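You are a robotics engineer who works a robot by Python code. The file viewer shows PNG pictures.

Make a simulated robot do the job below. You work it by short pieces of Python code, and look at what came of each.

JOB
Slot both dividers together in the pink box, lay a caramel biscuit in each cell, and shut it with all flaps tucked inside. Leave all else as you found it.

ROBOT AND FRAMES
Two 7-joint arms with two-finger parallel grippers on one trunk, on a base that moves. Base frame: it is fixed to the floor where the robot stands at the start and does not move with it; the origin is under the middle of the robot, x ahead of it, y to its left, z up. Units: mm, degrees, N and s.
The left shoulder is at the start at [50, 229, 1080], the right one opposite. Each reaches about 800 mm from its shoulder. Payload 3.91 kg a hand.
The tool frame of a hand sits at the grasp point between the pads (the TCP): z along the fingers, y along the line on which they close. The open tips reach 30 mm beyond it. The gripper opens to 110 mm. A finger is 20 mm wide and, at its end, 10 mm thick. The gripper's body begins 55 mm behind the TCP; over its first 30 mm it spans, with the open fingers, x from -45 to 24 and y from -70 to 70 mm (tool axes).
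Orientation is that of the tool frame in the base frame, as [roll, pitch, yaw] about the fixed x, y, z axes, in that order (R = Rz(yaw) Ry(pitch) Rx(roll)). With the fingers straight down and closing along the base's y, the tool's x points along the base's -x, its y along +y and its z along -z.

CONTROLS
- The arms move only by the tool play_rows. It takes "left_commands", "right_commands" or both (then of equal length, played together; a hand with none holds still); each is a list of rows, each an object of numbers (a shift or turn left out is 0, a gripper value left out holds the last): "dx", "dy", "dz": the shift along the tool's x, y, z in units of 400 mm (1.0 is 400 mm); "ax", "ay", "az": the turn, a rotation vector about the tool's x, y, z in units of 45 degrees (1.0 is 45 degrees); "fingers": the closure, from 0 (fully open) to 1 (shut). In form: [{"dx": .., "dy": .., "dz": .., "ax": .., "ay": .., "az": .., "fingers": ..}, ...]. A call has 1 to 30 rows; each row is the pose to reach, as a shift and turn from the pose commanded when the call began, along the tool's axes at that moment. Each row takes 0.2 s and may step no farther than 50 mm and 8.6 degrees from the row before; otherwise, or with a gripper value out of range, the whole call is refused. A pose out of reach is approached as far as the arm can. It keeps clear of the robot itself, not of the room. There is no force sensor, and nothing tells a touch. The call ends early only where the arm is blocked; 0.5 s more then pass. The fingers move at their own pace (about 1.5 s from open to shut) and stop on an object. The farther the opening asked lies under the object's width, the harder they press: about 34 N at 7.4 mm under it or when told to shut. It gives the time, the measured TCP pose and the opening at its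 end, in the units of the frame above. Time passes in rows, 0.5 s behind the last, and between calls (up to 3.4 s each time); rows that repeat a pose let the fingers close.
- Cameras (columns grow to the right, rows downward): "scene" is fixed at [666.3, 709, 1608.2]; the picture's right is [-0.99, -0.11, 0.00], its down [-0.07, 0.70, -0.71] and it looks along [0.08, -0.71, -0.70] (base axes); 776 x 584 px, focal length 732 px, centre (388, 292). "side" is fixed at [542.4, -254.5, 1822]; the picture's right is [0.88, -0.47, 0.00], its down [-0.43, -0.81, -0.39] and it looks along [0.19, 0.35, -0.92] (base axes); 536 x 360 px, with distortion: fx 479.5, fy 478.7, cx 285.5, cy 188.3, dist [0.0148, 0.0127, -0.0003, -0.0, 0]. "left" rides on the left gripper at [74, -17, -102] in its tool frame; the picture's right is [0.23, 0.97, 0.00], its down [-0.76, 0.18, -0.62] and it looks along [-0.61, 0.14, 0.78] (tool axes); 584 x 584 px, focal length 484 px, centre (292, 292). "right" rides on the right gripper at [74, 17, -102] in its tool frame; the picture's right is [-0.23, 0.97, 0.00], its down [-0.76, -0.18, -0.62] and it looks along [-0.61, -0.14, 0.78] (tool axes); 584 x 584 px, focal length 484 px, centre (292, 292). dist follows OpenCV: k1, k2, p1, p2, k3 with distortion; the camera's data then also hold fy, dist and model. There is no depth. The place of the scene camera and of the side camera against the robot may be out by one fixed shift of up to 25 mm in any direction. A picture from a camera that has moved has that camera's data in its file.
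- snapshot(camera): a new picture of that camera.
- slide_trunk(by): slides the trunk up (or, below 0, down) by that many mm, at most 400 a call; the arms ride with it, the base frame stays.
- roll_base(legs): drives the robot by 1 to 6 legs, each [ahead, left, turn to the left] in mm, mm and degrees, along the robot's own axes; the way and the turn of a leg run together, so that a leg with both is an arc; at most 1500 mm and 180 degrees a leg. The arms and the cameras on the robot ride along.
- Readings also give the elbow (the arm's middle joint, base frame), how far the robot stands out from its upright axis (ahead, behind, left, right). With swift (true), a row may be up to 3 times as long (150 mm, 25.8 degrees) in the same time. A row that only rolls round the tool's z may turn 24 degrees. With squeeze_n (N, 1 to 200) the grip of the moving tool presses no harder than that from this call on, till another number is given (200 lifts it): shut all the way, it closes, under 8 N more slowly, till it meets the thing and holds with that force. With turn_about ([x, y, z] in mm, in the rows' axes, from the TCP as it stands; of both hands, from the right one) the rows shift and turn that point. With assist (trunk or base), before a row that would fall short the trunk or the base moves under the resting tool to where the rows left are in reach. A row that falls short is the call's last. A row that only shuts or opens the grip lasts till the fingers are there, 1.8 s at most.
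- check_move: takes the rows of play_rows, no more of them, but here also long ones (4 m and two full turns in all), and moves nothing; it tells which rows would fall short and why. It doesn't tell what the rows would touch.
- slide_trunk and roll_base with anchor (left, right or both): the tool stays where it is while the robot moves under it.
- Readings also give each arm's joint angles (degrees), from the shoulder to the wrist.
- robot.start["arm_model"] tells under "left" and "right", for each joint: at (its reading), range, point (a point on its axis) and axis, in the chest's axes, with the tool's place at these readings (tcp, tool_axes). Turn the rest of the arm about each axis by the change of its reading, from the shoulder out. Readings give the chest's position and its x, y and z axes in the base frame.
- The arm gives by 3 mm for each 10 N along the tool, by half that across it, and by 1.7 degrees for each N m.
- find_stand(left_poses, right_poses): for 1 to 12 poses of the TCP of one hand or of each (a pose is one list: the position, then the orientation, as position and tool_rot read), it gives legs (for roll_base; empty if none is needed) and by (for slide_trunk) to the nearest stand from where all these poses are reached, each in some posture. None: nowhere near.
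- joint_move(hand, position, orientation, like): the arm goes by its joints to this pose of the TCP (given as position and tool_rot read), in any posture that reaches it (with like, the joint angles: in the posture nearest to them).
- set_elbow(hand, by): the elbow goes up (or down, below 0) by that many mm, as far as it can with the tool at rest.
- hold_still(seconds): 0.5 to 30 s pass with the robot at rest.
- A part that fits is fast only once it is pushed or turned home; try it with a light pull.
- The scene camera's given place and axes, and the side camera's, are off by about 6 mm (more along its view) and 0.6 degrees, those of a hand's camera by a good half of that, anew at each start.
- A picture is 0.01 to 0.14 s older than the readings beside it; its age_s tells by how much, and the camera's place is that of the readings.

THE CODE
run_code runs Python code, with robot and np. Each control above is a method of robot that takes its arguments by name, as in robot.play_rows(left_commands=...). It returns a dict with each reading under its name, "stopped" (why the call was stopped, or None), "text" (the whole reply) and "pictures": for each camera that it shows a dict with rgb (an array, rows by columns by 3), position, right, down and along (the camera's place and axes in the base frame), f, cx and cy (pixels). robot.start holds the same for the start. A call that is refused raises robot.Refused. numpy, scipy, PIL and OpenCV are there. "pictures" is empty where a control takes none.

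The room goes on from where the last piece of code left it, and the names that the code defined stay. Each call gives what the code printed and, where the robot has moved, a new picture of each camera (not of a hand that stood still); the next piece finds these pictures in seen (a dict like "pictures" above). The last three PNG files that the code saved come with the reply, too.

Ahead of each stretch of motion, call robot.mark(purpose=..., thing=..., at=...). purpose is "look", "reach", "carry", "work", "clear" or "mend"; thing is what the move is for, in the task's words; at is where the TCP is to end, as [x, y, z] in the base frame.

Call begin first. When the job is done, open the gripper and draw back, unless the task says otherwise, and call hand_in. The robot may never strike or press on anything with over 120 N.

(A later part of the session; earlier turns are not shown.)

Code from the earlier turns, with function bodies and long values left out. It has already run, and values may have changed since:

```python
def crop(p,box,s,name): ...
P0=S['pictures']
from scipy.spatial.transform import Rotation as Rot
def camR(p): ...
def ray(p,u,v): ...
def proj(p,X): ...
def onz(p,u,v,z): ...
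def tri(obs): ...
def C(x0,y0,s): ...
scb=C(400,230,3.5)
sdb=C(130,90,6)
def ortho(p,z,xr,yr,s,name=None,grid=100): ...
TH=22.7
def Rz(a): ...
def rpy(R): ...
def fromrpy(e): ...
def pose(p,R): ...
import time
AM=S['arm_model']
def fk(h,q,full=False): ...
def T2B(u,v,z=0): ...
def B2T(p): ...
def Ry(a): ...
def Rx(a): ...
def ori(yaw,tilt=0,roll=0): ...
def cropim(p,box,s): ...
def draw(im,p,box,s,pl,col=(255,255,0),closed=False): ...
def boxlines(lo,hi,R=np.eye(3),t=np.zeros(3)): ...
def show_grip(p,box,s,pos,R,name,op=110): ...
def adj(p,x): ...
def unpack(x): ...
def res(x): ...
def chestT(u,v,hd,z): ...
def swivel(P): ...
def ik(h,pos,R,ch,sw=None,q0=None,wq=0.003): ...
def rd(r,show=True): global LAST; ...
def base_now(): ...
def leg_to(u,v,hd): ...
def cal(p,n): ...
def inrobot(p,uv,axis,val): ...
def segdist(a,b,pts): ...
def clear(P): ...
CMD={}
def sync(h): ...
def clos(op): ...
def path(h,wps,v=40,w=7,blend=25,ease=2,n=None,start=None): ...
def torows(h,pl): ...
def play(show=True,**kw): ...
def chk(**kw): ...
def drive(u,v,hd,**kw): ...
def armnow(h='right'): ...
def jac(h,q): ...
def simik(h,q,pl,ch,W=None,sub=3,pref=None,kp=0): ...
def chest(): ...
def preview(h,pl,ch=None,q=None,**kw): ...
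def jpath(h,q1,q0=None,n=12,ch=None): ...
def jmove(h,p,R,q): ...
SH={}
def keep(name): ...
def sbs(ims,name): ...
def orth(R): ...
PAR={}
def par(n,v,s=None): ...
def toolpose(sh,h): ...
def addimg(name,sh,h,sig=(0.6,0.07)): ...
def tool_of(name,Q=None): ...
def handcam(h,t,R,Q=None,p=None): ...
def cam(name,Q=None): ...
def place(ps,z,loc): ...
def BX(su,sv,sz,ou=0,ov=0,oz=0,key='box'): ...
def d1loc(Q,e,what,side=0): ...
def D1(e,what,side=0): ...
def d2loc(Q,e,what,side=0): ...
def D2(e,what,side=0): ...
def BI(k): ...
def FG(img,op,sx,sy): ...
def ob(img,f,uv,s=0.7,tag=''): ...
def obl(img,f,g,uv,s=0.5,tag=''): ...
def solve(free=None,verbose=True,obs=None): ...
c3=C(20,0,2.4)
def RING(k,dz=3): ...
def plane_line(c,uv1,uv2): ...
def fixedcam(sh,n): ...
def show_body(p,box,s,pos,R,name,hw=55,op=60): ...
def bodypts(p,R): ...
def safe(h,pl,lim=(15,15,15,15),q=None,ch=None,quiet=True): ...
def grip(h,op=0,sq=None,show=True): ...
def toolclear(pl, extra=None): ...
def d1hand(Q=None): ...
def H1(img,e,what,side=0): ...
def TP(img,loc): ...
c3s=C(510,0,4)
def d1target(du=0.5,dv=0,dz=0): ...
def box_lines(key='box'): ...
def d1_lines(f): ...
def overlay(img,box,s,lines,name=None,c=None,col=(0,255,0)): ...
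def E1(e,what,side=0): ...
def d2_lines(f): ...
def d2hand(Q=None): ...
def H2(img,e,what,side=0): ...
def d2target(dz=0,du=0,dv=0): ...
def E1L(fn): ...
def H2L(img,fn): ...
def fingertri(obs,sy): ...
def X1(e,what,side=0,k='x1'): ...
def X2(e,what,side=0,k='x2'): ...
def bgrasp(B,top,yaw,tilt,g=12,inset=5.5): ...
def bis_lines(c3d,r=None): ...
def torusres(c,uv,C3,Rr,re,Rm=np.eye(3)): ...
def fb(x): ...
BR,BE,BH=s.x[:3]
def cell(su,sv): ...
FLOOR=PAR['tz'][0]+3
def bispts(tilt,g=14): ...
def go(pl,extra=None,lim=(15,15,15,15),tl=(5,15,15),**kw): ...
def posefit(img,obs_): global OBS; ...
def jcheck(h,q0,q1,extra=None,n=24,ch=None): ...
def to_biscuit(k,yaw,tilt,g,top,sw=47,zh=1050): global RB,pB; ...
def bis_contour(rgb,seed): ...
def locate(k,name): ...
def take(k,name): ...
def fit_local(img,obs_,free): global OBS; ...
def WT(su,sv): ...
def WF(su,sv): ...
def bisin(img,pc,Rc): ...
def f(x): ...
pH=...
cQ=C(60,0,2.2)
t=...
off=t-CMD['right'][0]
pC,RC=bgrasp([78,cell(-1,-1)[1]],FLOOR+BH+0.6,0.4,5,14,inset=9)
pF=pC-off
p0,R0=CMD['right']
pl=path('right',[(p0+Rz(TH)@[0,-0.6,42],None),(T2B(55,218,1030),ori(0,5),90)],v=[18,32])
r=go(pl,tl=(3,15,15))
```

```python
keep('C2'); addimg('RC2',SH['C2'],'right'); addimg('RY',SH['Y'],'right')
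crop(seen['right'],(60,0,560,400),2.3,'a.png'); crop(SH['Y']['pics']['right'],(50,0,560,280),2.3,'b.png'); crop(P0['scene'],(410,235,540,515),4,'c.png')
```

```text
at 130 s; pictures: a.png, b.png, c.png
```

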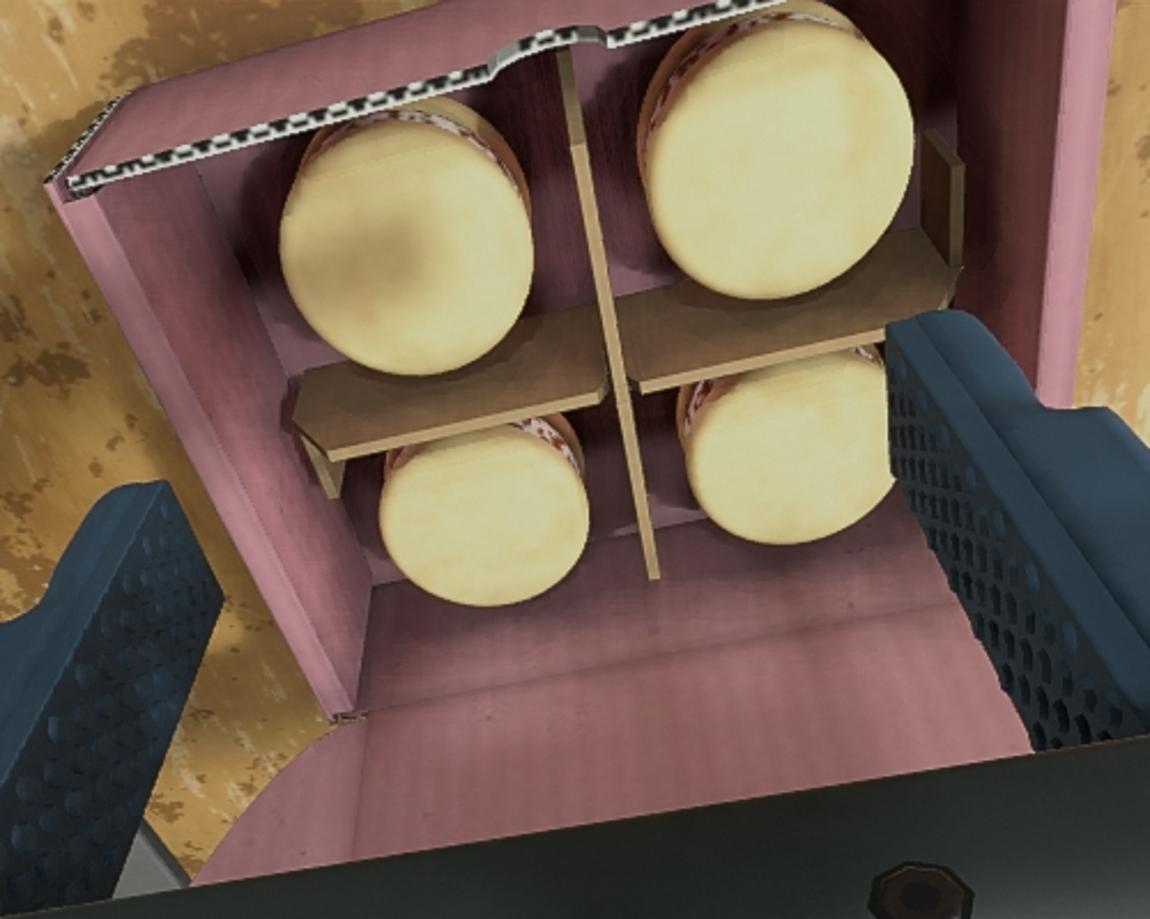

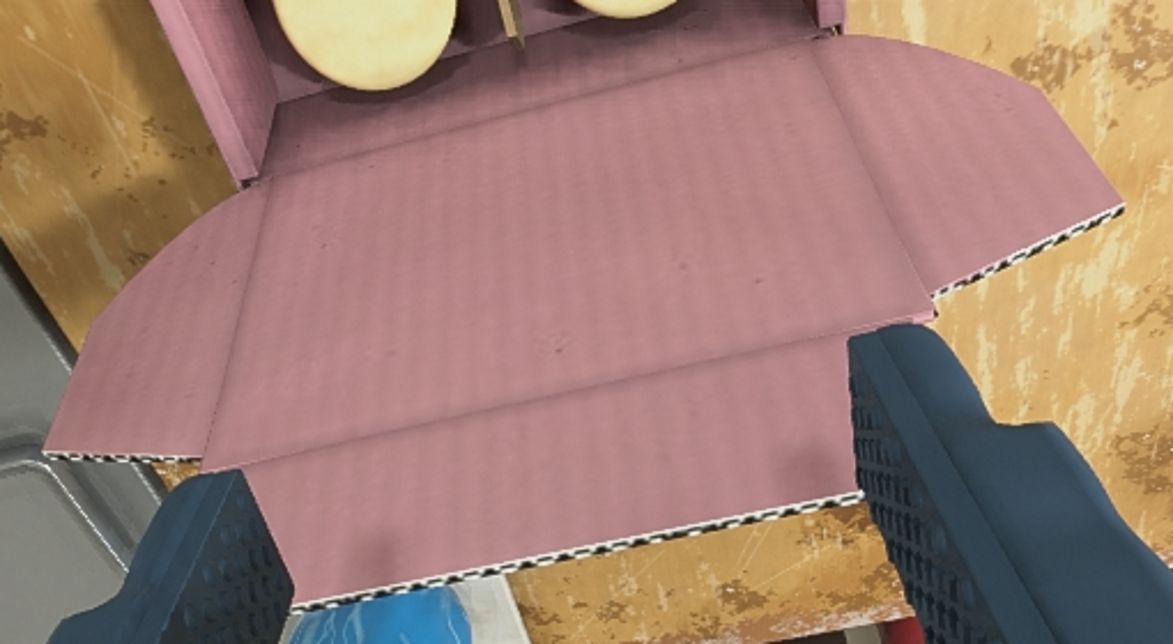

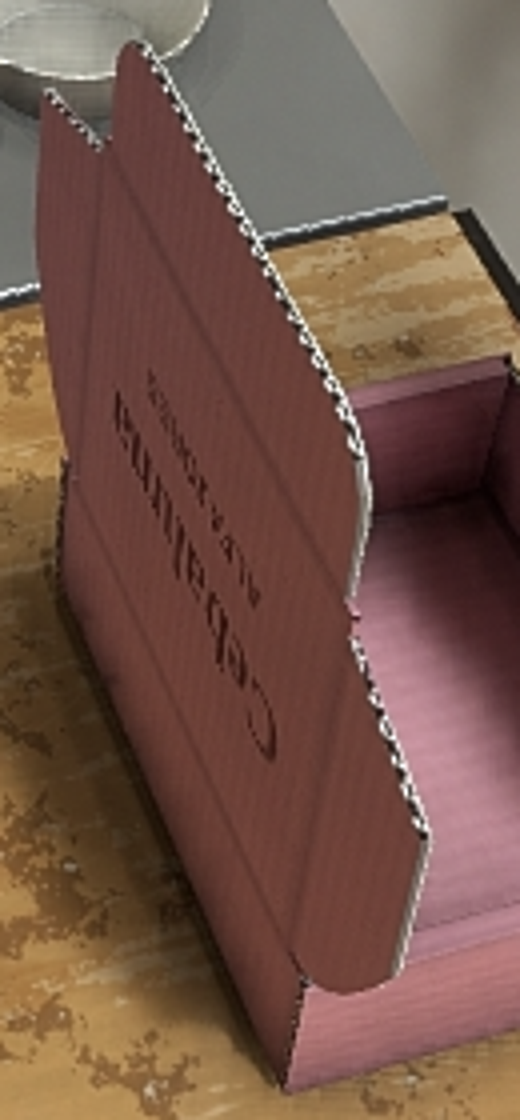

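```python
cY=C(50,0,2.3); cC=C(60,0,2.3); scl=C(410,235,4)
def tobox(X,key='box'): b=PAR[key]; return Rz(-TH-b[2])@(np.array(X)-T2B(b[0],b[1],0))
def frombox(x,key='box'): b=PAR[key]; return T2B(b[0],b[1],0)+Rz(TH+b[2])@np.array(x,float)
t,R=fit_local('RC2',[(X2(1,'cham'),cC(578,146)),(X2(-1,'cham'),cC(654,579)),(X2(0,'slot'),cC(621,393)),(X1(-1,'cham'),cC(330,456)),(X1(-1,'endbot',1),cC(305,369)),(X1(-1,'tipT'),cC(335,498)),(X1(1,'tipT'),cC(958,166)),(X1(1,'tipB'),cC(928,132)),(X1(0,'slot'),cC(620,391)),
  (WF(1,-1),WF(-1,-1),cC(203,178)),(WF(1,-1),cC(371,587)),(WT(1,-1),WT(-1,-1),cC(96,200)),(WT(1,-1),WT(-1,-1),cC(350,700)),(WT(1,1),WT(-1,1),cC(1070,0)),(WT(1,1),WT(-1,1),cC(1037,390)),(BX(1,1,1),BX(1,-1,1),cC(690,521))],['x1','x2'])
Y_,S_,D_,R3_,C2_=cam('RY'),cam('sc'),cam('sd'),cam('R3'),cam('RC2')
for nm,o in {'flapR tip':[(Y_,*cY(44,452)),(S_,*scl(50,92)),(D_,*sdb(866,572)),(R3_,*c3(38,578))],'flapL tip':[(Y_,*cY(1122,204)),(S_,*scl(427,833)),(D_,*sdb(220,100))],
 'flapR root':[(Y_,*cY(203,457)),(S_,*scl(103,146))],'flapL root':[(Y_,*cY(931,295)),(S_,*scl(356,636))],'lid cornerL':[(Y_,*cY(935,316)),(S_,*scl(357,612)),(D_,*sdb(316,146))],
 'flapR knee':[(Y_,*cY(92,323)),(R3_,*c3(123,463)),(D_,*sdb(864,645))],'flapL knee':[(Y_,*cY(1043,91)),(S_,*scl(402,972))],
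 'hingeR':[(Y_,*cY(271,180)),(R3_,*c3(348,421)),(C2_,*cC(366,716))],'hingeL':[(Y_,*cY(812,42)),(R3_,*c3(817,584))],
 'front wall top R':[(C2_,*cC(68,184)),(cam('RA2'),*cQ(70,172)),(S_,*scb(482,333))]}.items():
    X,e=tri(o); print(nm,tobox(X),e)
def onu(c,uv,u):
    o,d=ray(c,*uv); ob_=tobox(o); db=tobox(o+d)-ob_; return ob_+db*(u-ob_[0])/db[0]
for nm,uvs in {'R':[(203,457),(44,452),(92,323),(130,278),(180,232),(225,198),(250,188)],'L':[(931,295),(1122,204),(1043,91),(980,58),(920,42),(870,36),(835,37)],'crease':[(215,474),(560,389),(925,314)],'top':[(295,606),(580,546),(860,490)],'hinge':[(271,180),(540,107),(812,42)]}.items():
    print(nm,[tuple(onu(Y_,cY(*uv),74.5).round(1)[1:]) for uv in uvs])
print('front flap outline',[tuple(onu(S_,scl(*uv),76).round(1)[1:]) for uv in[(113,140),(116,80),(125,50),(140,42),(160,62),(340,400),(362,450),(368,500),(362,550),(352,600)]])
print('front flap outline side',[tuple(onu(D_,sdb(*uv),75).round(1)[1:]) for uv in[(316,130),(303,95),(315,80),(345,95),(660,320),(695,355),(715,400),(720,432)]])
```

```text
cost 13.8
x1 [112.62 228.81  90.29] +- [0.32 0.21 0.17]
x2 [113.47 229.04  -1.07] +- [0.34 0.26 0.28]
  resid 10 RC2  [221.3  255.22] [ 2.61 -1.23]
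flapR tip [  76.3  -135.74 1024.44] [0.74 1.17 0.83 0.8 ]
flapL tip [  75.37  134.7  1025.8 ] [0.42 0.37 0.16]
flapR root [  76.2   -88.68 1043.06] [0.89 0.89]
flapL root [  75.79   88.1  1042.65] [0.03 0.03]
lid cornerL [  75.49   86.02 1049.22] [1.51 0.04 1.5 ]
flapR knee [  74.8  -135.34  967.96] [0.49 0.75 0.32]
flapL knee [ 74.76 136.13 967.07] [0.27 0.27]
hingeR [ 74.9  -86.9  902.97] [0.5  1.11 0.93]
hingeL [ 79.12  89.51 895.4 ] [0.15 0.15]
front wall top R [-76.59 -95.53 899.69] [0.23 0.51 0.53]
R [(np.float64(-87.0), np.float64(1044.6)), (np.float64(-134.7), np.float64(1027.2)), (np.float64(-135.5), np.float64(967.5)), (np.float64(-127.9), np.float64(946.1)), (np.float64(-115.3), np.float64(924.4)), (np.float64(-102.3), np.float64(908.8)), (np.float64(-94.0), np.float64(906.3))]
L [(np.float64(87.6), np.float64(1044.5)), (np.float64(134.5), np.float64(1026.5)), (np.float64(135.6), np.float64(968.0)), (np.float64(127.0), np.float64(941.9)), (np.float64(115.4), np.float64(923.5)), (np.float64(103.8), np.float64(911.7)), (np.float64(94.6), np.float64(906.4))]
crease [(np.float64(-82.5), np.float64(1052.3)), (np.float64(2.6), np.float64(1048.9)), (np.float64(84.7), np.float64(1050.9))]
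top [(np.float64(-56.5), np.float64(1102.4)), (np.float64(4.2), np.float64(1101.5)), (np.float64(59.6), np.float64(1101.4))]
hinge [(np.float64(-86.9), np.float64(904.5)), (np.float64(3.3), np.float64(902.1)), (np.float64(87.8), np.float64(905.8))]
front flap outline [(np.float64(-83.7), np.float64(1050.9)), (np.float64(-84.9), np.float64(1072.2)), (np.float64(-80.4), np.float64(1086.9)), (np.float64(-70.9), np.float64(1097.8)), (np.float64(-56.9), np.float64(1102.7)), (np.float64(62.4), np.float64(1099.9)), (np.float64(75.9), np.float64(1097.3)), (np.float64(82.5), np.float64(1087.0)), (np.float64(84.0), np.float64(1070.5)), (np.float64(83.7), np.float64(1051.2))]
front flap outline side [(np.float64(81.8), np.float64(1060.7)), (np.float64(81.8), np.float64(1080.4)), (np.float64(71.9), np.float64(1098.0)), (np.float64(58.4), np.float64(1102.9)), (np.float64(-64.7), np.float64(1105.0)), (np.float64(-77.1), np.float64(1098.4)), (np.float64(-82.6), np.float64(1076.6)), (np.float64(-82.5), np.float64(1055.5))]
at 130 s; pictures: none, as the robot has not moved
```

```python
HX,HZ,LL,LW,FLN=75.5,902.5,147.5,87.2,52.
def lidframe(th):
    t=np.radians(th); es=np.array([-np.cos(t),0,np.sin(t)]); en=np.array([-np.sin(t),0,-np.cos(t)])   # along the lid, inward normal
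    return np.array([HX,0,HZ]),es,en
def flapframe(sv,th,al):
    o,es,en=lidframe(th); a=np.radians(al); ey=np.array([0,sv,0.]); return o+ey*LW,es,np.cos(a)*ey+np.sin(a)*en
def boxR(key='box'): return Rz(TH+PAR[key][2])
GAM=42.; TIP=(101,31)
def pinch(sv,th,al,back=0,flip=True):
    o,es,ed=flapframe(sv,th,al); g=np.radians(GAM); bk=np.cos(g)*es+np.sin(g)*ed; up=np.sin(g)*es-np.cos(g)*ed
    p=o+TIP[0]*es+TIP[1]*ed+(30+back)*bk; z=-bk; x=up if flip else -up
    return frombox(p),boxR()@np.stack([x,np.cross(z,x),z],1)
def seqA(sv,flip):
    return [pinch(sv,90,0,b,flip)+(0,) for b in(50,25,0)]+[pinch(sv,90,a,0,flip)+(0,) for a in np.linspace(0,94,14)[1:]]+[pinch(sv,t,94,0,flip)+(0,) for t in np.linspace(90,35,10)[1:]]+[pinch(sv,35,94,b,flip)+(0,) for b in(25,50)]
def straddleR(ang,cam_sv):  # tool z at angle ang (deg from +x) in the box x-z plane, camera toward cam_sv*y
    a=np.radians(ang); z=np.array([np.cos(a),0,np.sin(a)]); x=np.array([0,cam_sv,0.]); return boxR()@np.stack([x,np.cross(z,x),z],1)
for bu,bz in[(-400,1150),(-370,1150),(-400,1100)]:
  ch=chestT(bu,229,0,bz)
  for flip in(True,False):
    for sw in(-30,0):
        pl=seqA(-1,flip); q,e,P,s=ik('right',pl[0][0],pl[0][1],ch,sw,[60,30,-60,70,-70,80,90 if flip else -60])
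        o=simik('right',q,pl,ch); Q=np.array([x[0] for x in o])
        print(bu,bz,flip,sw,'e0',round(e,1),'maxerr',round(max(x[2] for x in o),1),'q0',q.round(0),'min',Q.min(0).round(0),'max',Q.max(0).round(0),'elb end',B2T(o[-3][1][3]).round(0))
```

```text
-400 1150 True -30 e0 0.0 maxerr 41.0 q0 [ 79.  32. -55.  60. -75.  92. -62.] min [  70.   -6. -146.   60. -164.   66.  -62.] max [112.  44. -55. 126. -75. 114. 157.] elb end [ -45.   42. 1192.]
-400 1150 True 0 e0 0.0 maxerr 40.9 q0 [ 96.  37. -90.  60. -49.  79. -69.] min [  92.   -6. -146.   60. -164.   38.  -69.] max [113.  46. -90. 126. -49. 114. 158.] elb end [ -45.   43. 1193.]
-400 1150 False -30 e0 0.0 maxerr 80.2 q0 [ 79.  33. -55.  60. -75.  92. 118.] min [ -28.   -5.  -58.   60. -161.  -10.  118.] max [ 79.  42.   2. 130. -75. 106. 172.] elb end [-425.   26.  850.]
-400 1150 False 0 e0 0.0 maxerr 67.8 q0 [ 96.  37. -91.  60. -48.  79. 111.] min [  64.   -1. -147.   60.  -74. -114.  111.] max [138.  46. -91. 126.  61.  79. 171.] elb end [ -78. -109. 1047.]
-370 1150 True -30 e0 0.0 maxerr 50.4 q0 [ 75.  37. -52.  72. -74.  91. -56.] min [  67.   -7. -147.   72. -163.   67.  -56.] max [109.  47. -52. 131. -74. 115. 160.] elb end [ -17.   46. 1198.]
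-370 1150 True 0 e0 0.0 maxerr 55.6 q0 [ 96.  43. -90.  72. -49.  75. -65.] min [  93.   -6. -146.   72. -164.   40.  -65.] max [110.  50. -90. 131. -49. 113. 158.] elb end [ -16.   40. 1202.]
-370 1150 False -30 e0 0.0 maxerr 82.6 q0 [ 75.  37. -53.  72. -74.  91. 123.] min [ -37.  -22.  -56.   72. -163.   -9.  123.] max [ 75.  46.   3. 136. -74. 110. 172.] elb end [-428.   35.  861.]
-370 1150 False 0 e0 0.0 maxerr 201.8 q0 [ 97.  43. -91.  72. -49.  75. 115.] min [  56.   -4. -147.   72.  -70. -114.   58.] max [136.  50. -91. 131. 100.  75. 169.] elb end [ -64. -118. 1021.]
-400 1100 True -30 e0 0.0 maxerr 31.2 q0 [ 86.  31. -56.  57. -73.  95. -60.] min [  78.   -5. -146.   57. -163.   69.  -60.] max [115.  44. -56. 129. -73. 114. 159.] elb end [ -53.   36. 1184.]
-400 1100 True 0 e0 0.0 maxerr 31.4 q0 [101.  35. -91.  57. -46.  83. -67.] min [  98.   -4. -146.   57. -164.   42.  -67.] max [124.  46. -91. 129. -46. 114. 158.] elb end [ -52.   33. 1182.]
-400 1100 False -30 e0 0.0 maxerr 82.7 q0 [ 86.  31. -56.  57. -72.  95. 120.] min [ -28.   -5.  -60.   57. -162.   -2.  120.] max [ 86.  42.   2. 134. -72. 113. 172.] elb end [-418.   28.  798.]
-400 1100 False 0 e0 0.0 maxerr 165.3 q0 [102.  35. -92.  57. -46.  83. 113.] min [  98.  -13. -147.   57.  -69. -115.   79.] max [140.  46. -92. 129.  84.  83. 172.] elb end [ -46.    5. 1164.]
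at 130 s; pictures: none, as the robot has not moved
```

```python
LO,HI=np.array(AM['right']['range']).T
def margin(Q): return np.minimum(Q-LO,HI-Q).min(0)
t0=time.time(); resu=[]
for GAM in(42.,30.):
 for bu,bz in[(-430,1150),(-420,1060),(-400,980),(-440,1100),(-370,920)]:
  ch=chestT(bu,229,0,bz)
  for flip in(True,False):
    for sw in(-70,-50,-30):
        pl=seqA(-1,flip); q,e,P,s=ik('right',pl[0][0],pl[0][1],ch,sw,[60,30,-40,70,-90,90,-60 if flip else 120])
        o=simik('right',q,pl,ch,sub=1); Q=np.array([x[0] for x in o]); m=margin(Q)
        resu.append((round(m.min()),GAM,bu,bz,flip,sw,round(s),round(e,1),round(max(x[2] for x in o),1),m.round(0),round(np.abs(Q[:,5]).min()),Q[-3].round(0)))
for x in sorted(resu,key=lambda x:(x[8]+x[7],-x[0]))[:25]: print(*x)
print(time.time()-t0)
```

```text
3 30.0 -420 1060 True -30 -30 0.0 0.0 [48. 24.  3.  8.  3.  9. 16.] 87 [ 122.    3. -144.  128. -160.   96.  154.]
2 42.0 -400 980 True -30 -30 0.0 0.0 [35. 13.  6.  3.  2.  2.  5.] 77 [ 127.    5. -139.  133. -162.  107.  150.]
1 42.0 -400 980 True -50 -50 0.0 0.0 [34. 13.  5.  3.  1.  3.  3.] 93 [ 129.    3. -141.  133. -160.  106.  153.]
1 30.0 -420 1060 True -50 -50 0.0 0.0 [49. 25.  4.  8.  2.  1. 18.] 92 [ 121.    4. -143.  128. -161.   97.  152.]
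0 42.0 -400 980 True -70 -60 0.0 0.0 [38. 19.  4.  3.  4.  0. 12.] 99 [ 132.   -1. -143.  133. -156.  105.  158.]
0 30.0 -420 1060 True -70 -60 0.0 0.0 [47. 23.  2.  8.  2.  0. 14.] 93 [ 123.    1. -145.  128. -159.   96.  156.]
0 30.0 -400 980 True -50 -43 0.0 0.0 [55. 36. 29.  0.  0.  0. 46.] 102 [ 115.   24. -118.  136. -163.  102.  123.]
0 30.0 -400 980 True -30 -30 0.0 0.0 [56. 38. 29.  0.  0.  2. 47.] 93 [ 114.   25. -118.  136. -164.  102.  122.]
0 30.0 -400 980 True -70 -43 0.1 0.0 [55. 36. 29.  0.  0.  0. 46.] 102 [ 115.   24. -118.  136. -163.  102.  123.]
0 30.0 -440 1100 True -30 -30 0.0 10.2 [50. 22.  0. 14.  2. 10. 14.] 83 [ 116.    0. -145.  121. -159.   96.  154.]
0 30.0 -440 1100 True -70 -70 0.0 11.3 [53. 25.  4. 14.  0.  0. 19.] 87 [ 113.    4. -142.  121. -161.   97.  149.]
0 30.0 -440 1100 True -50 -50 0.0 11.4 [53. 26.  4. 14.  0.  6. 19.] 88 [ 113.    4. -141.  121. -161.   97.  149.]
0 42.0 -420 1060 True -50 -50 0.0 13.0 [49. 19.  2. 14.  0.  0. 14.] 87 [ 116.   -3. -145.  124. -162.  110.  157.]
1 42.0 -420 1060 True -70 -70 0.0 19.5 [47. 10.  1. 13.  1.  1.  4.] 93 [ 116.   -4. -146.  124. -161.  110.  158.]
0 42.0 -440 1100 True -50 -50 0.0 20.8 [52. 18.  2. 21.  0.  1. 15.] 83 [ 109.   -4. -145.  116. -162.  109.  155.]
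0 42.0 -440 1100 True -30 -30 0.0 20.8 [52. 18.  2. 21.  0.  1. 15.] 67 [ 109.   -4. -145.  116. -162.  109.  155.]
0 42.0 -440 1100 True -70 -70 0.0 21.1 [53. 19.  2. 21.  0.  1. 16.] 88 [ 109.   -3. -145.  116. -163.  109.  154.]
4 30.0 -430 1150 True -30 -30 0.0 22.2 [56. 20.  4. 19.  5.  5. 16.] 80 [ 106.   -1. -143.  117. -159.  101.  152.]
1 42.0 -420 1060 True -30 -30 0.0 23.0 [47. 21.  3. 13.  1.  5. 16.] 71 [ 115.   -2. -144.  124. -163.  110.  155.]
0 30.0 -430 1150 True -50 -50 0.0 24.4 [59. 23.  8. 19.  0.  3. 21.] 86 [ 104.    2. -139.  117. -162.  102.  147.]
0 30.0 -430 1150 True -70 -70 0.0 24.5 [59. 24.  8. 19.  0.  2. 22.] 86 [ 104.    3. -139.  117. -162.  102.  147.]
2 42.0 -370 920 True -30 -30 0.0 27.2 [30. 21. 17.  4.  2.  4. 18.] 81 [ 128.   17. -124.  140. -161.  110.  133.]
0 42.0 -370 920 True -50 -49 0.0 27.2 [27. 19. 17.  4.  8.  0. 15.] 96 [ 137.   11. -130.  140. -154.  106.  144.]
0 30.0 -370 920 True -30 -24 0.0 27.2 [47. 38. 43.  4. 10.  0. 50.] 93 [ 117.   28. -104.  140. -154.  106.  114.]
0 42.0 -370 920 True -70 -49 0.1 27.2 [27. 19. 17.  4.  8.  0. 15.] 96 [ 137.   11. -130.  140. -154.  106.  144.]
12.940842866897583
at 130 s; pictures: none, as the robot has not moved
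```

```python
def marg_map(h,poses,ch,sws,seed):
    for nm,(p,R) in poses:
        row=[]
        for sw in sws:
            best=None
            for sd_ in seed:
                q,e,P,s=ik(h,p,R,ch,sw,sd_); s2_=s if h=='right' else (180-s+180)%360-180
                if e<0.5 and abs(s2_-sw)<3:
                    m=np.minimum(q-LO,HI-q).min()
                    if best is None or m>best[0]: best=(m,q)
            row.append('-' if best is None else '%d|%d,%d,%d'%(best[0],best[1][4],best[1][5],best[1][6]))
        print(nm.ljust(12),'  '.join(x.ljust(18) for x in row))
GAM=42.
for flip in(True,False):
  for bu,bz in[(-420,1080)]:
    ch=chestT(bu,229,0,bz); print(flip,bu,bz,'swivel -85 -65 -45 -25 0 25')
    poses=[('%d/%d'%(t,a),pinch(-1,t,a,0,flip)) for t,a in[(90,0),(90,45),(90,94),(70,94),(52,94),(35,94)]]
    marg_map('right',poses,ch,(-85,-65,-45,-25,0,25),[[50,30,-40,90,-90,70,-30 if flip else 120],[30,20,-20,100,-140,60,90 if flip else -90],[30,20,-20,100,60,-60,-90 if flip else 90]])
```

```text
True -420 1080 swivel -85 -65 -45 -25 0 25
90/0         0|-123,114,-65      7|-105,107,-61      15|-87,99,-60       24|-69,90,-62       33|-47,81,-68       29|-24,75,-76     
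90/45        3|-145,111,-18      14|-128,100,-7      26|-114,88,0        40|-102,74,5        49|-86,56,6         25|-65,38,0       
90/94        -                   0|8,-114,-144       4|25,-110,-130      12|41,-102,-116     27|-121,87,75       36|-107,70,83     
70/94        10|-22,-96,-161     13|-10,-101,-144    12|2,-102,-126      15|15,-99,-109      23|29,-91,-88       23|-140,79,108    
52/94        17|-35,-69,-151     17|-30,-79,-135     17|-24,-88,-119     17|-15,-94,-102     17|-2,-97,-80       17|10,-96,-57     
35/94        22|-60,-44,-124     22|-58,-59,-113     22|-53,-74,-102     22|-45,-87,-91      13|-32,-101,-74     4|-14,-110,-53    
False -420 1080 swivel -85 -65 -45 -25 0 25
90/0         0|-124,114,114      7|-106,107,117      15|-88,99,119       24|-70,90,117       33|-47,81,111       29|-23,75,103     
90/45        3|35,-111,-18       14|51,-100,-7       26|65,-88,0         40|77,-74,5         49|93,-56,6         25|114,-38,0      
90/94        -                   0|8,-114,35         4|25,-110,49        12|41,-102,63       27|58,-87,75        36|-107,70,-96    
70/94        12|-22,-96,18       13|-10,-101,35      12|2,-102,53        15|15,-99,70        23|29,-91,91        23|-140,79,-70    
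52/94        17|-35,-69,28       17|-30,-79,44       17|-24,-88,60       17|-15,-94,77       17|-2,-97,99        17|10,-96,122     
35/94        22|-60,-44,55       22|-58,-59,66       22|-53,-74,77       22|-45,-87,88       13|-32,-101,105     4|-14,-110,126
at 130 s; pictures: none, as the robot has not moved
```

```python
GAM=35.; TIP=(95,32); resu=[]
for bu,bz in[(-420,1150),(-400,1150),(-420,1100),(-400,1100),(-410,1060)]:
  ch=chestT(bu,229,0,bz)
  for sw in(-45,-25,-10,10):
        pl=seqA(-1,False); q,e,P,s=ik('right',pl[0][0],pl[0][1],ch,sw,[80,35,-70,60,120,-85,-65])
        o=simik('right',q,pl,ch,sub=1); Q=np.array([x[0] for x in o]); m=margin(Q)
        resu.append((round(m.min()),bu,bz,sw,round(s),round(e,1),round(max(x[2] for x in o),1),m.round(0),round(np.abs(Q[:,5]).min()),Q[0].round(0),Q[-3].round(0)))
for x in sorted(resu,key=lambda x:(x[6]+x[5],-x[0])): print(*x)
L0_=cam('L0')
for nm,c,uvs in[('L0',L0_,[(0,111),(300,55),(0,96),(300,35),(0,91)]),('R3',R3_,[(500,4),(584,48),(520,0),(584,33)])]:
    print(nm,[B2T(onz(c,*uv,840)).round(0) for uv in uvs])
crop(P0['left'],(0,0,450,130),2.6,'a.png'); crop(SH['E']['pics']['right'],(0,0,180,400),2.6,'b.png')
```

```text
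11 -420 1150 -45 -45 0.0 0.0 [92. 41. 62. 22. 79. 11. 80.] 83 [  78.   22.  -41.   52.   85. -102.  -64.] [ 40.  31. -82. 115. -46. -83.  92.]
11 -420 1150 -25 -25 0.0 0.0 [85. 49. 37. 22. 61. 11. 63.] 69 [ 85.  27. -62.  52. 103. -93. -64.] [  64.   29. -108.  115.  -33.  -96.  109.]
9 -420 1100 -45 -45 0.0 0.0 [85. 41. 58. 15. 77.  9. 81.] 89 [  85.   21.  -42.   47.   87. -105.  -62.] [ 51.  32. -86. 122. -37. -89.  91.]
8 -400 1150 -45 -45 0.0 0.0 [95. 41. 59. 19. 78.  8. 80.] 86 [  75.   25.  -40.   61.   86. -102.  -59.] [ 40.  32. -84. 118. -47. -86.  92.]
7 -400 1150 -25 -25 0.0 0.0 [87. 50. 35. 19. 61.  7. 64.] 70 [ 83.  31. -61.  61. 103. -92. -60.] [  63.   29. -109.  118.  -34. -100.  108.]
6 -400 1100 -45 -45 0.0 0.0 [88. 42. 54. 12. 75.  6. 81.] 90 [  82.   24.  -41.   57.   89. -106.  -57.] [ 52.  32. -89. 125. -38. -93.  91.]
6 -410 1060 -45 -45 0.0 0.0 [81. 42. 54.  9. 75.  6. 82.] 92 [  89.   21.  -43.   47.   89. -108.  -60.] [ 60.  32. -89. 127. -29. -96.  90.]
5 -420 1100 -25 -25 0.0 0.0 [78. 48. 34. 15. 59.  5. 63.] 73 [ 92.  26. -63.  47. 105. -97. -63.] [  75.   29. -111.  122.  -24. -100.  109.]
5 -400 1100 -10 -10 0.0 0.0 [61. 42. 17. 12. 45.  5. 43.] 61 [ 97.  32. -79.  57. 119. -89. -61.] [  93.   19. -130.  125.   -9. -110.  129.]
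4 -420 1100 -10 -10 0.0 0.0 [61. 42. 17. 15. 46.  4. 44.] 60 [ 98.  27. -80.  47. 118. -91. -66.] [  93.   20. -129.  122.   -9. -106.  128.]
2 -400 1150 -10 -10 0.0 0.0 [71. 43. 18. 19. 48.  2. 47.] 57 [ 92.  34. -79.  61. 116. -85. -62.] [  81.   21. -128.  118.  -20. -108.  125.]
1 -420 1150 -10 -10 0.0 0.0 [70. 42. 18. 22. 48.  1. 46.] 57 [ 92.  29. -79.  52. 116. -87. -66.] [  82.   21. -127.  115.  -19. -104.  126.]
1 -400 1100 -25 -25 0.0 0.0 [79. 49. 32. 12. 58.  1. 63.] 73 [ 90.  30. -62.  57. 106. -96. -58.] [  75.   29. -112.  125.  -24. -104.  109.]
0 -410 1060 -25 -25 0.0 0.0 [71. 49. 32.  9. 57.  0. 62.] 76 [  96.   26.  -64.   47.  107. -100.  -61.] [  84.   28. -113.  127.  -16. -104.  110.]
0 -410 1060 10 10 0.0 0.0 [19. 19.  0.  9. 26.  2. 12.] 36 [ 111.   27. -102.   47.  138.  -88.  -68.] [ 119.   -1. -147.  127.   19. -103.  158.]
2 -410 1060 -10 -10 0.0 0.3 [54. 40. 17.  9. 44.  2. 41.] 64 [102.  27. -80.  47. 120. -94. -63.] [ 102.   18. -130.  127.   -1. -107.  131.]
0 -420 1100 10 10 0.0 12.3 [27. 23.  0. 15. 27.  5. 15.] 38 [ 107.   27. -102.   47.  137.  -85.  -70.] [ 109.    2. -147.  122.   11. -105.  154.]
0 -420 1150 10 10 0.0 12.8 [34. 24.  0. 22. 29.  2. 18.] 32 [ 102.   29. -102.   52.  135.  -80.  -71.] [  98.    3. -147.  115.    3. -107.  151.]
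0 -400 1100 10 10 0.0 13.0 [25. 21.  0. 12. 28.  1. 13.] 38 [ 108.   32. -103.   57.  136.  -82.  -67.] [ 109.    0. -147.  125.   13. -109.  156.]
0 -400 1150 10 10 0.0 25.2 [36. 23.  0. 19. 30.  4. 16.] 33 [ 103.   34. -102.   61.  134.  -77.  -68.] [  97.    3. -147.  118.    4. -111.  151.]
L0 [array([ -8., 172., 840.]), array([ -8., 336., 840.]), array([-15., 176., 840.]), array([-17., 337., 840.]), array([-17., 178., 840.])]
R3 [array([ -8., 340., 840.]), array([ -8., 420., 840.]), array([-16., 352., 840.]), array([-16., 413., 840.])]
at 130 s; pictures: a.png, b.png
```

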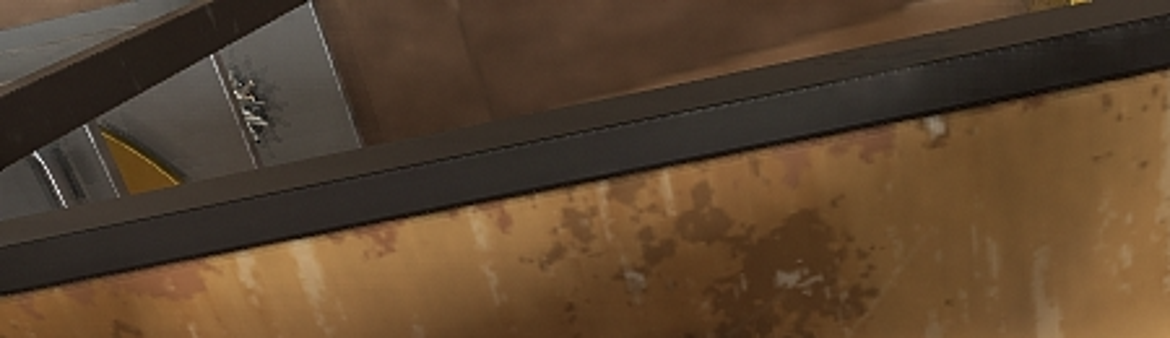

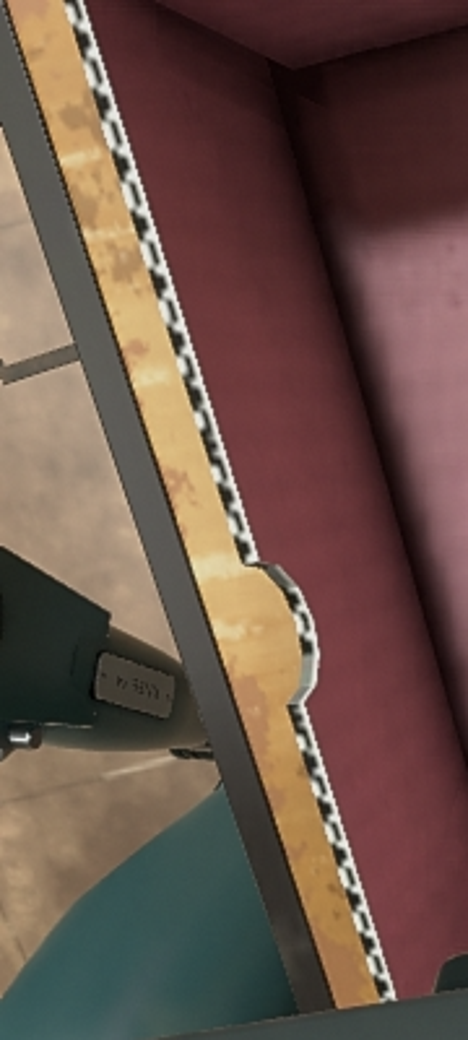

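```python
X,e=tri([(fixedcam(SH['P3'],'scene'),*c3s(655,283)),(fixedcam(SH['P3'],'side'),120,191)]); t,R=tool_of('R3'); print('camera housing in tool',R.T@(X-t),e)
X,e=tri([(fixedcam(SH['B2'],'scene'),611,302),(fixedcam(SH['B2'],'side'),155,237)]); t,R=toolpose(SH['B2'],'right'); print(R.T@(X-t),e)
# sweep of the drive
l=leg_to(-425,229,0.3); print(l); c,h=base_now()
for s in np.linspace(0,1,9):
    th=l[2]*s; tt=np.radians(th); d=np.array([l[0]*s,l[1]*s,0]); 
    if abs(tt)>1e-6: d=Rz(th/2)@d*np.sin(tt/2)/(tt/2)
    cp=c+Rz(h)@d; cR=Rz(h+th); out=[B2T(cp)[:2].round(0)]
    for hh in('right','left'):
        p,R,P,_=fk(hh,LAST[hh+'_joint angles'],True); out+=[B2T(cR@p+cp).round(0),toolclear([(cR@p+cp,cR@R,0)])[0,:3].round(0),clear(P@cR.T+cp)]
    print(*out)
chB=chestT(-425,229,0.3,1148)
def mirror(q): return np.array(q)*[1,1,1,1,-1,-1,-1]
for hh,sv in(('right',-1),('left',1)):
    p,R=pinch(sv,90,0,80,False); seed=[78,22,-41,52,85,-102,-64]; seed=seed if sv<0 else mirror(seed)
    q,e,P,s=ik(hh,p,R,chB,-45,seed); print(hh,B2T(p),q.round(0),e,s)
    print(jcheck(hh,LAST[hh+'_joint angles'],q,ch=chB)); jpath(hh,q,ch=chB,n=10)
```

```text
camera housing in tool [  82.54   20.19 -111.32] [2.94 2.94]
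[  78.88   14.68 -110.6 ] [3.63 3.63]
[46.136991087891396, 253.56802306892297, -69.81433710810032]
[-323.    9.] [  55.  219. 1030.] [ 95. 323. 370.] [193. 146. 354. 238.] [-383.  485. 1070.] [535. 815. 778.] [644. 572. 856. 687.]
[-350.   28.] [  56.  177. 1030.] [ 92. 313. 327.] [178. 146. 367. 185.] [-336.  507. 1070.] [495. 786. 772.] [674. 537. 826. 749.]
[-373.   50.] [  50.  136. 1030.] [ 96. 309. 287.] [172. 149. 372. 139.] [-287.  522. 1070.] [452. 748. 760.] [699. 499. 792. 805.]
[-393.   75.] [  39.   96. 1030.] [109. 317. 252.] [170. 161. 378. 100.] [-236.  529. 1070.] [407. 707. 745.] [721. 458. 755. 852.]
[-409.  103.] [  21.   59. 1030.] [133. 328. 226.] [188. 182. 392.  69.] [-185.  528. 1070.] [361. 664. 725.] [738. 416. 714. 891.]
[-420.  133.] [  -2.   24. 1030.] [156. 347. 207.] [211. 210. 413.  48.] [-135.  519. 1070.] [315. 618. 702.] [741. 372. 671. 919.]
[-426.  165.] [ -30.   -7. 1030.] [191. 376. 192.] [225. 243. 440.  36.] [ -86.  503. 1070.] [270. 571. 675.] [713. 328. 626. 937.]
[-428.  197.] [ -62.  -33. 1030.] [233. 412. 188.] [235. 278. 470.  34.] [ -40.  479. 1070.] [228. 524. 643.] [681. 283. 579. 944.]
[-425.  229.] [ -98.  -53. 1030.] [270. 453. 196.] [243. 314. 504.  41.] [   1.  449. 1070.] [188. 477. 604.] [646. 240. 533. 940.]
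right [ 190.03   46.99 1087.61] [  83.   23.  -42.   47.   86. -104.  -66.] 6.218048345015396e-05 -45.007640105951076
(array([-16., 200., 285., -42.]), array([  44.,  180.,    0., 1000.]), 420, 0)
[ -98.  -53. 1030.] z-axis [ 0.03 -0.08 -1.  ] elb [-300. -227. 1347.] wr [-104.  -38. 1219.] [243. 314. 504.  41.]
[ -30.  -27. 1090.] z-axis [ 0.31  0.41 -0.86] elb [-338. -264. 1308.] wr [ -89. -105. 1253.] [206. 353. 521.   4.]
[  39.  -55. 1187.] z-axis [ 0.64  0.64 -0.43] elb [-361. -290. 1256.] wr [ -83. -175. 1267.] [183. 401. 547. -22.]
[  87. -144. 1271.] z-axis [0.87 0.49 0.06] elb [-365. -306. 1200.] wr [ -78. -238. 1261.] [165. 437. 567. -38.]
[ 115. -263. 1297.] z-axis [0.94 0.11 0.31] elb [-349. -309. 1144.] wr [ -64. -284. 1238.] [143. 452. 570. -41.]
[ 143. -357. 1251.] z-axis [ 0.94 -0.26  0.23] elb [-315. -301. 1098.] wr [ -35. -307. 1207.] [109. 444. 550. -33.]
[ 182. -380. 1162.] z-axis [ 0.91 -0.4  -0.09] elb [-269. -280. 1066.] wr [   9. -303. 1179.] [ 60. 413. 507. -12.]
[ 225. -322. 1078.] z-axis [ 0.85 -0.26 -0.46] elb [-215. -249. 1053.] wr [  63. -273. 1165.] [  2. 363. 445.  19.]
[ 249. -204. 1035.] z-axis [ 0.69  0.08 -0.72] elb [-161. -208. 1060.] wr [ 118. -219. 1172.] [-14. 303. 376.  60.]
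[ 237.  -69. 1042.] z-axis [ 0.39  0.41 -0.83] elb [-115. -160. 1085.] wr [ 163. -147. 1199.] [ 41. 246. 315. 108.]
[ 190.   47. 1088.] z-axis [-0.    0.57 -0.82] elb [ -82. -105. 1125.] wr [ 191.  -62. 1243.] [114. 200. 285. 163.]
left [ 187.96  411.57 1087.61] [ 82.  22. -42.  47. -94. 104. 115.] 0.00021475896513231527 -135.01994266445635
(array([646., 209., 462., 832.]), array([  44.,  302.,  533., 1041.]), 302, 0)
[   1.  449. 1071.] z-axis [ 0. -0. -1.] elb [-152.  672. 1128.] wr [   1.  449. 1261.] [646. 240. 533. 940.]
[ 108.  424. 1101.] z-axis [ 0.45 -0.17 -0.88] elb [-143.  662. 1127.] wr [  24.  456. 1269.] [652. 235. 525. 930.]
[ 199.  423. 1170.] z-axis [ 0.81 -0.21 -0.55] elb [-135.  653. 1126.] wr [  46.  463. 1275.] [659. 231. 517. 921.]
[ 251.  431. 1256.] z-axis [ 0.97 -0.21 -0.12] elb [-127.  642. 1126.] wr [  67.  471. 1279.] [667. 228. 511. 910.]
[ 263.  430. 1334.] z-axis [ 0.93 -0.26  0.27] elb [-120.  632. 1126.] wr [  87.  479. 1282.] [674. 227. 505. 900.]
[ 249.  408. 1379.] z-axis [ 0.75 -0.42  0.51] elb [-113.  621. 1125.] wr [ 106.  487. 1282.] [682. 226. 499. 889.]
[ 230.  372. 1378.] z-axis [ 0.55 -0.65  0.52] elb [-106.  610. 1125.] wr [ 125.  495. 1279.] [689. 225. 493. 878.]
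[ 219.  339. 1331.] z-axis [ 0.41 -0.86  0.3 ] elb [-100.  599. 1125.] wr [ 142.  503. 1274.] [696. 223. 487. 867.]
[ 217.  330. 1251.] z-axis [ 0.31 -0.95 -0.08] elb [ -95.  588. 1124.] wr [ 158.  510. 1267.] [701. 221. 479. 856.]
[ 211.  356. 1161.] z-axis [ 0.2  -0.84 -0.5 ] elb [ -90.  576. 1124.] wr [ 174.  516. 1256.] [705. 217. 471. 844.]
[ 188.  412. 1088.] z-axis [ 0.   -0.57 -0.82] elb [ -85.  564. 1124.] wr [ 187.  521. 1243.] [706. 209. 462. 832.]
at 130 s; pictures: none, as the robot has not moved
```

```python
GR={'left':dict(gam=35.,tip=(95,32),flip=False),'right':dict(gam=12.,tip=(102,27),flip=True)}
def pinch2(h,th,al,back=0,gam=None):
    G=GR[h]; sv=1 if h=='left' else -1
    o,es,ed=flapframe(sv,th,al); g=np.radians(G['gam'] if gam is None else gam); bk=np.cos(g)*es+np.sin(g)*ed; up=np.sin(g)*es-np.cos(g)*ed
    p=o+G['tip'][0]*es+G['tip'][1]*ed+(30+back)*bk; z=-bk; x=up if G['flip'] else -up
    return frombox(p),boxR()@np.stack([x,np.cross(z,x),z],1)
def seqB(h): return [pinch2(h,90,0,b)+(0,) for b in(70,35,0)]+[pinch2(h,90,a)+(0,) for a in np.linspace(0,94,14)[1:]]+[pinch2(h,t,94)+(0,) for t in np.linspace(90,35,10)[1:]]+[pinch2(h,35,94,b)+(0,) for b in(25,50)]
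resu=[]
for g in(3,8,15):
  GR['right']['gam']=g
  for bu in(-425,-400):
    ch=chestT(bu,229,0.3,1148)
    for sw in(-45,-25,-5):
        pl=seqB('right'); q,e,P,s=ik('right',pl[0][0],pl[0][1],ch,sw,[80,30,-50,55,-85,100,-60])
        o=simik('right',q,pl,ch,sub=1); Q=np.array([x[0] for x in o]); m=margin(Q)
        resu.append((round(m.min()),g,bu,sw,round(s),round(e,1),round(max(x[2] for x in o),1),m.round(0),Q[0].round(0),Q[-3].round(0),B2T(o[-3][1][3]).round(0)))
for x in resu: print(*x)
```

```text
0 3 -425 -45 -42 0.0 0.0 [78. 27. 47. 12.  2.  0. 69.] [  92.    4.  -47.   37. -123.  115.  -63.] [  81.   34. -100.  123. -162.   87.  102.] [-108. -153. 1103.]
0 3 -425 -25 -25 0.0 0.0 [74. 30. 50. 12.  0.  5. 71.] [  96.    7.  -63.   37. -106.  110.  -61.] [  78.   34.  -97.  123. -164.   88.   99.] [-111. -155. 1091.]
3 3 -425 -5 -5 0.0 0.0 [68. 32. 42. 12.  3. 11. 65.] [102.   9. -82.  37. -87. 104. -60.] [  86.   33. -105.  123. -161.   86.  106.] [-103. -149. 1124.]
0 3 -400 -45 -31 0.0 0.0 [75. 34. 34.  7.  5.  0. 56.] [  91.   11.  -56.   51. -109.  115.  -54.] [  93.   31. -113.  128. -159.   88.  114.] [ -72. -140. 1153.]
0 3 -400 -25 -25 0.0 0.0 [77. 36. 47.  7.  0.  2. 67.] [  93.   13.  -62.   51. -103.  113.  -53.] [  80.   34. -100.  128. -164.   91.  103.] [ -84. -154. 1097.]
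3 3 -400 -5 -5 0.0 0.0 [68. 38. 40.  7.  3. 11. 61.] [102.  15. -82.  51. -85. 104. -52.] [  87.   32. -107.  128. -161.   89.  109.] [ -76. -148. 1128.]
0 8 -425 -45 -45 0.0 0.0 [74. 30. 29. 11.  0.  0. 53.] [  90.    7.  -43.   40. -121.  115.  -63.] [  95.   28. -118.  124. -164.   86.  118.] [ -92. -130. 1162.]
5 8 -425 -25 -25 0.0 0.0 [63. 34. 18. 11.  5.  7. 42.] [  95.   11.  -63.   40. -101.  108.  -60.] [ 105.   22. -129.  124. -159.   82.  129.] [ -87. -101. 1212.]
8 8 -425 -5 -5 0.0 0.0 [54. 36. 11. 11.  8. 14. 32.] [102.  13. -83.  40. -83. 101. -60.] [ 112.   16. -136.  124. -156.   78.  138.] [ -89.  -69. 1250.]
0 8 -400 -45 -37 0.0 0.0 [72. 35. 27.  7.  1.  0. 49.] [  88.   13.  -50.   54. -110.  115.  -54.] [  96.   27. -120.  128. -163.   90.  122.] [ -65. -123. 1170.]
5 8 -400 -25 -25 0.0 0.0 [62. 39. 17.  7.  5.  5. 38.] [ 93.  16. -62.  54. -99. 110. -53.] [ 106.   21. -130.  128. -159.   86.  132.] [ -61.  -95. 1216.]
7 8 -400 -5 -5 0.0 0.0 [55. 38. 11.  7.  8. 14. 30.] [102.  19. -83.  54. -81. 101. -53.] [ 112.   15. -136.  128. -156.   83.  140.] [ -63.  -65. 1250.]
1 15 -425 -45 -45 0.0 0.0 [58. 31.  7. 11.  1.  1. 26.] [  88.   11.  -43.   43. -113.  112.  -62.] [ 111.   11. -140.  123. -161.   85.  144.] [ -82.  -46. 1242.]
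0 15 -425 -25 -25 0.0 0.0 [60. 38. 11. 11.  0. 10. 31.] [ 94.  16. -63.  43. -94. 105. -60.] [ 107.   15. -136.  123. -164.   87.  139.] [ -80.  -67. 1223.]
0 15 -425 -5 -5 0.0 0.0 [58. 34.  8. 11.  0. 17. 27.] [101.  18. -84.  43. -76.  98. -61.] [ 110.   12. -139.  123. -162.   86.  143.] [ -81.  -51. 1238.]
0 15 -400 -45 -45 0.0 0.0 [59. 32.  7.  8.  3.  0. 24.] [  84.   15.  -42.   56. -111.  115.  -55.] [ 110.   10. -140.  128. -161.   90.  146.] [ -55.  -42. 1241.]
0 15 -400 -25 -25 0.0 0.0 [60. 36. 10.  8.  0.  9. 29.] [ 92.  21. -62.  56. -92. 106. -53.] [ 107.   14. -137.  128. -164.   92.  141.] [ -54.  -61. 1223.]
4 15 -400 -5 -5 0.0 0.0 [54. 31.  6.  8.  4. 17. 22.] [101.  24. -83.  56. -75.  96. -54.] [ 112.    9. -141.  128. -160.   90.  148.] [ -57.  -34. 1247.]
at 130 s; pictures: none, as the robot has not moved
```

```python
GR['right']=dict(gam=35.,tip=(95,32),flip=False)
q0=np.array(LAST['right_joint angles']); resu=[]; pp,Rp=pinch2('right',90,0,70); cp,cR=chest()
rng=np.random.default_rng(1)
for i in range(400):
    q=np.array([rng.uniform(20,75),rng.uniform(20,70),rng.uniform(-60,-5),rng.uniform(80,125),rng.uniform(10,110),rng.uniform(-90,-15),rng.uniform(-110,10)])
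    Ps=[];cl=[];pl=[]
    for s in np.linspace(0,1,11):
        p,R,P,_=fk('right',q0+(q-q0)*s,True); Ps.append(cR@p+cp); cl.append(clear(P@cR.T+cp)); pl.append((cR@p+cp,cR@R,0))
    Ps=np.array(Ps); dev=segdist(Ps[0],Ps[-1],Ps).max(); cl=np.array(cl).min(0); tc=toolclear(pl).min(0)
    if dev>195 or cl.min()<30 or tc[:3].min()<35 or Ps[:,2].min()<1000: continue
    pe,Re=chB[1]@p+chB[0],chB[1]@R
    resu.append((q,dev,cl,tc,B2T(pe),np.degrees(Rot.from_matrix(Re@Rp.T).magnitude())))
print(len(resu))
for x in sorted(resu,key=lambda x:x[5])[:12]: print(x[0].round(0),round(x[1]),x[2],x[3].round(0),x[4].round(0),round(x[5]))
```

```text
16
[ 71.  68. -38. 114.  74. -48. -28.] 101 [ 79.  57. 151. 136.] [  81.  257.  365. 1000.] [ 106.  -33. 1257.] 66
[ 55.  68.  -8. 111.  47. -84. -55.] 192 [ 82.  60. 146. 143.] [  95.  237.  370. 1000.] [  74. -235. 1262.] 82
[ 50.  70. -21. 117.  92. -19.   6.] 86 [ 83.  40. 148. 145.] [  71.  289.  367. 1000.] [  73.  -23. 1300.] 85
[ 50.  70.  -9. 102. 107. -32. -79.] 121 [ 83.  69. 150. 144.] [  95.  254.  370. 1000.] [  90. -128. 1342.] 90
[ 69.  62.  -9. 100.  83. -58. -77.] 113 [ 81.  41. 144. 139.] [  95.  307.  370. 1000.] [  74. -138. 1396.] 90
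[ 65.  68. -15. 100.  93. -35. -48.] 108 [ 80.  64. 150. 139.] [  95.  284.  370. 1000.] [  77. -136. 1412.] 91
[ 56.  67. -14. 106. 101. -22. -17.] 105 [ 82.  55. 144. 143.] [  95.  285.  370. 1000.] [  79. -101. 1385.] 93
[ 65.  67. -10. 112.  78. -36. -41.] 100 [ 81.  61. 148. 139.] [  95.  323.  370. 1000.] [  28.  -88. 1437.] 98
[ 73.  62. -21. 114.  38. -83. -71.] 131 [ 79.  47. 147. 137.] [  95.  323.  370. 1000.] [  77. -177. 1340.] 98
[ 70.  64. -24. 104.  46. -53. -71.] 107 [ 80.  46. 145. 139.] [  95.  295.  370. 1000.] [ 134. -170. 1353.] 103
[ 56.  67. -16.  93.  33. -32. -25.] 141 [ 82.  55. 144. 143.] [  93.  211.  370. 1000.] [ 148. -287. 1342.] 109
[ 58.  67. -13.  89.  52. -16. -26.] 133 [ 82.  53. 144. 143.] [  94.  248.  370. 1000.] [ 126. -272. 1402.] 114
at 130 s; pictures: none, as the robot has not moved
```

```python
def sweep(l,c,h,q,hh='right',n=7):
    cls=[];tcs=[]; p,R,P,_=fk(hh,q,True)
    for s in np.linspace(0,1,n):
        th=l[2]*s; tt=np.radians(th); d=np.array([l[0]*s,l[1]*s,0])
        if abs(tt)>1e-6: d=Rz(th/2)@d*np.sin(tt/2)/(tt/2)
        cp_=c+Rz(h)@d; cR_=Rz(h+th); cls.append(clear(P@cR_.T+cp_)); tcs.append(toolclear([(cR_@p+cp_,cR_@R,0)])[0])
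    return np.array(cls).min(0),np.array(tcs).min(0)
c,h=base_now(); l=leg_to(-425,235,0.3); chB=chestT(-425,235,0.3,1148)
def evalq(q):
    Ps=[];cl=[];pl=[];ez=[]
    for s in np.linspace(0,1,11):
        p,R,P,_=fk('right',q0+(q-q0)*s,True); Pw=P@cR.T+cp; Ps.append(cR@p+cp); cl.append(clear(Pw)); pl.append((cR@p+cp,cR@R,0)); ez.append(Pw[3,2])
    Ps=np.array(Ps); dev=segdist(Ps[0],Ps[-1],Ps).max(); cl=np.array(cl).min(0); tc=toolclear(pl).min(0); c2,t2=sweep(l,c,h,q)
    pe,Re=chB[1]@p+chB[0],chB[1]@R
    return dev,np.minimum(cl,c2),np.minimum(tc,t2),min(ez),pe,np.degrees(Rot.from_matrix(Re@Rp.T).magnitude()),Ps[:,2].min()
def cost(q):
    dev,cl,tc,ez,pe,ang,zm=evalq(q)
    return max(dev-175,0)*5+np.maximum(30-cl,0).sum()*10+np.maximum(45-tc[:3],0).sum()*10+max(990-ez,0)*5+max(1010-zm,0)*5+np.linalg.norm(pe-pp)*0.2+ang*1.0+max(q[5]+30,0)*5
from scipy.optimize import minimize
t0=time.time(); best=[]
for qi in([35,50,-25,115,60,-60,-30],[45,52,-35,125,75,-50,-10],[25,48,-15,120,40,-70,-40]):
    s=minimize(cost,np.array(qi,float),method='Nelder-Mead',options=dict(maxfev=350,initial_simplex=np.array([qi]+[np.array(qi)+10*np.eye(7)[i] for i in range(7)],float)))
    dev,cl,tc,ez,pe,ang,zm=evalq(s.x); print(s.x.round(0),round(s.fun),round(dev),cl,tc.round(0),round(ez),B2T(pe).round(0),round(ang),round(zm),round(time.time()-t0)); best.append(s.x)
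```

```text
[ 29.  49. -16. 139.  48. -51. -39.] 418 104 [ 18.  18. 156.  45.] [  45.  289.  177. 1000.] 975 [  24.   93. 1135.] 69 1030 8
[ 23.  45. -35. 150.  42. -52.  -4.] 342 103 [ 30.  30. 170.  62.] [ 65. 311. 314. 963.] 944 [ -90.  195. 1047.] 46 1025 16
[ 23.  44. -27. 142.  36. -56. -45.] 336 117 [ 30.  30. 170.  62.] [  46.  292.  218. 1000.] 944 [  -4.  137. 1045.] 64 1030 23
at 130 s; pictures: none, as the robot has not moved
```

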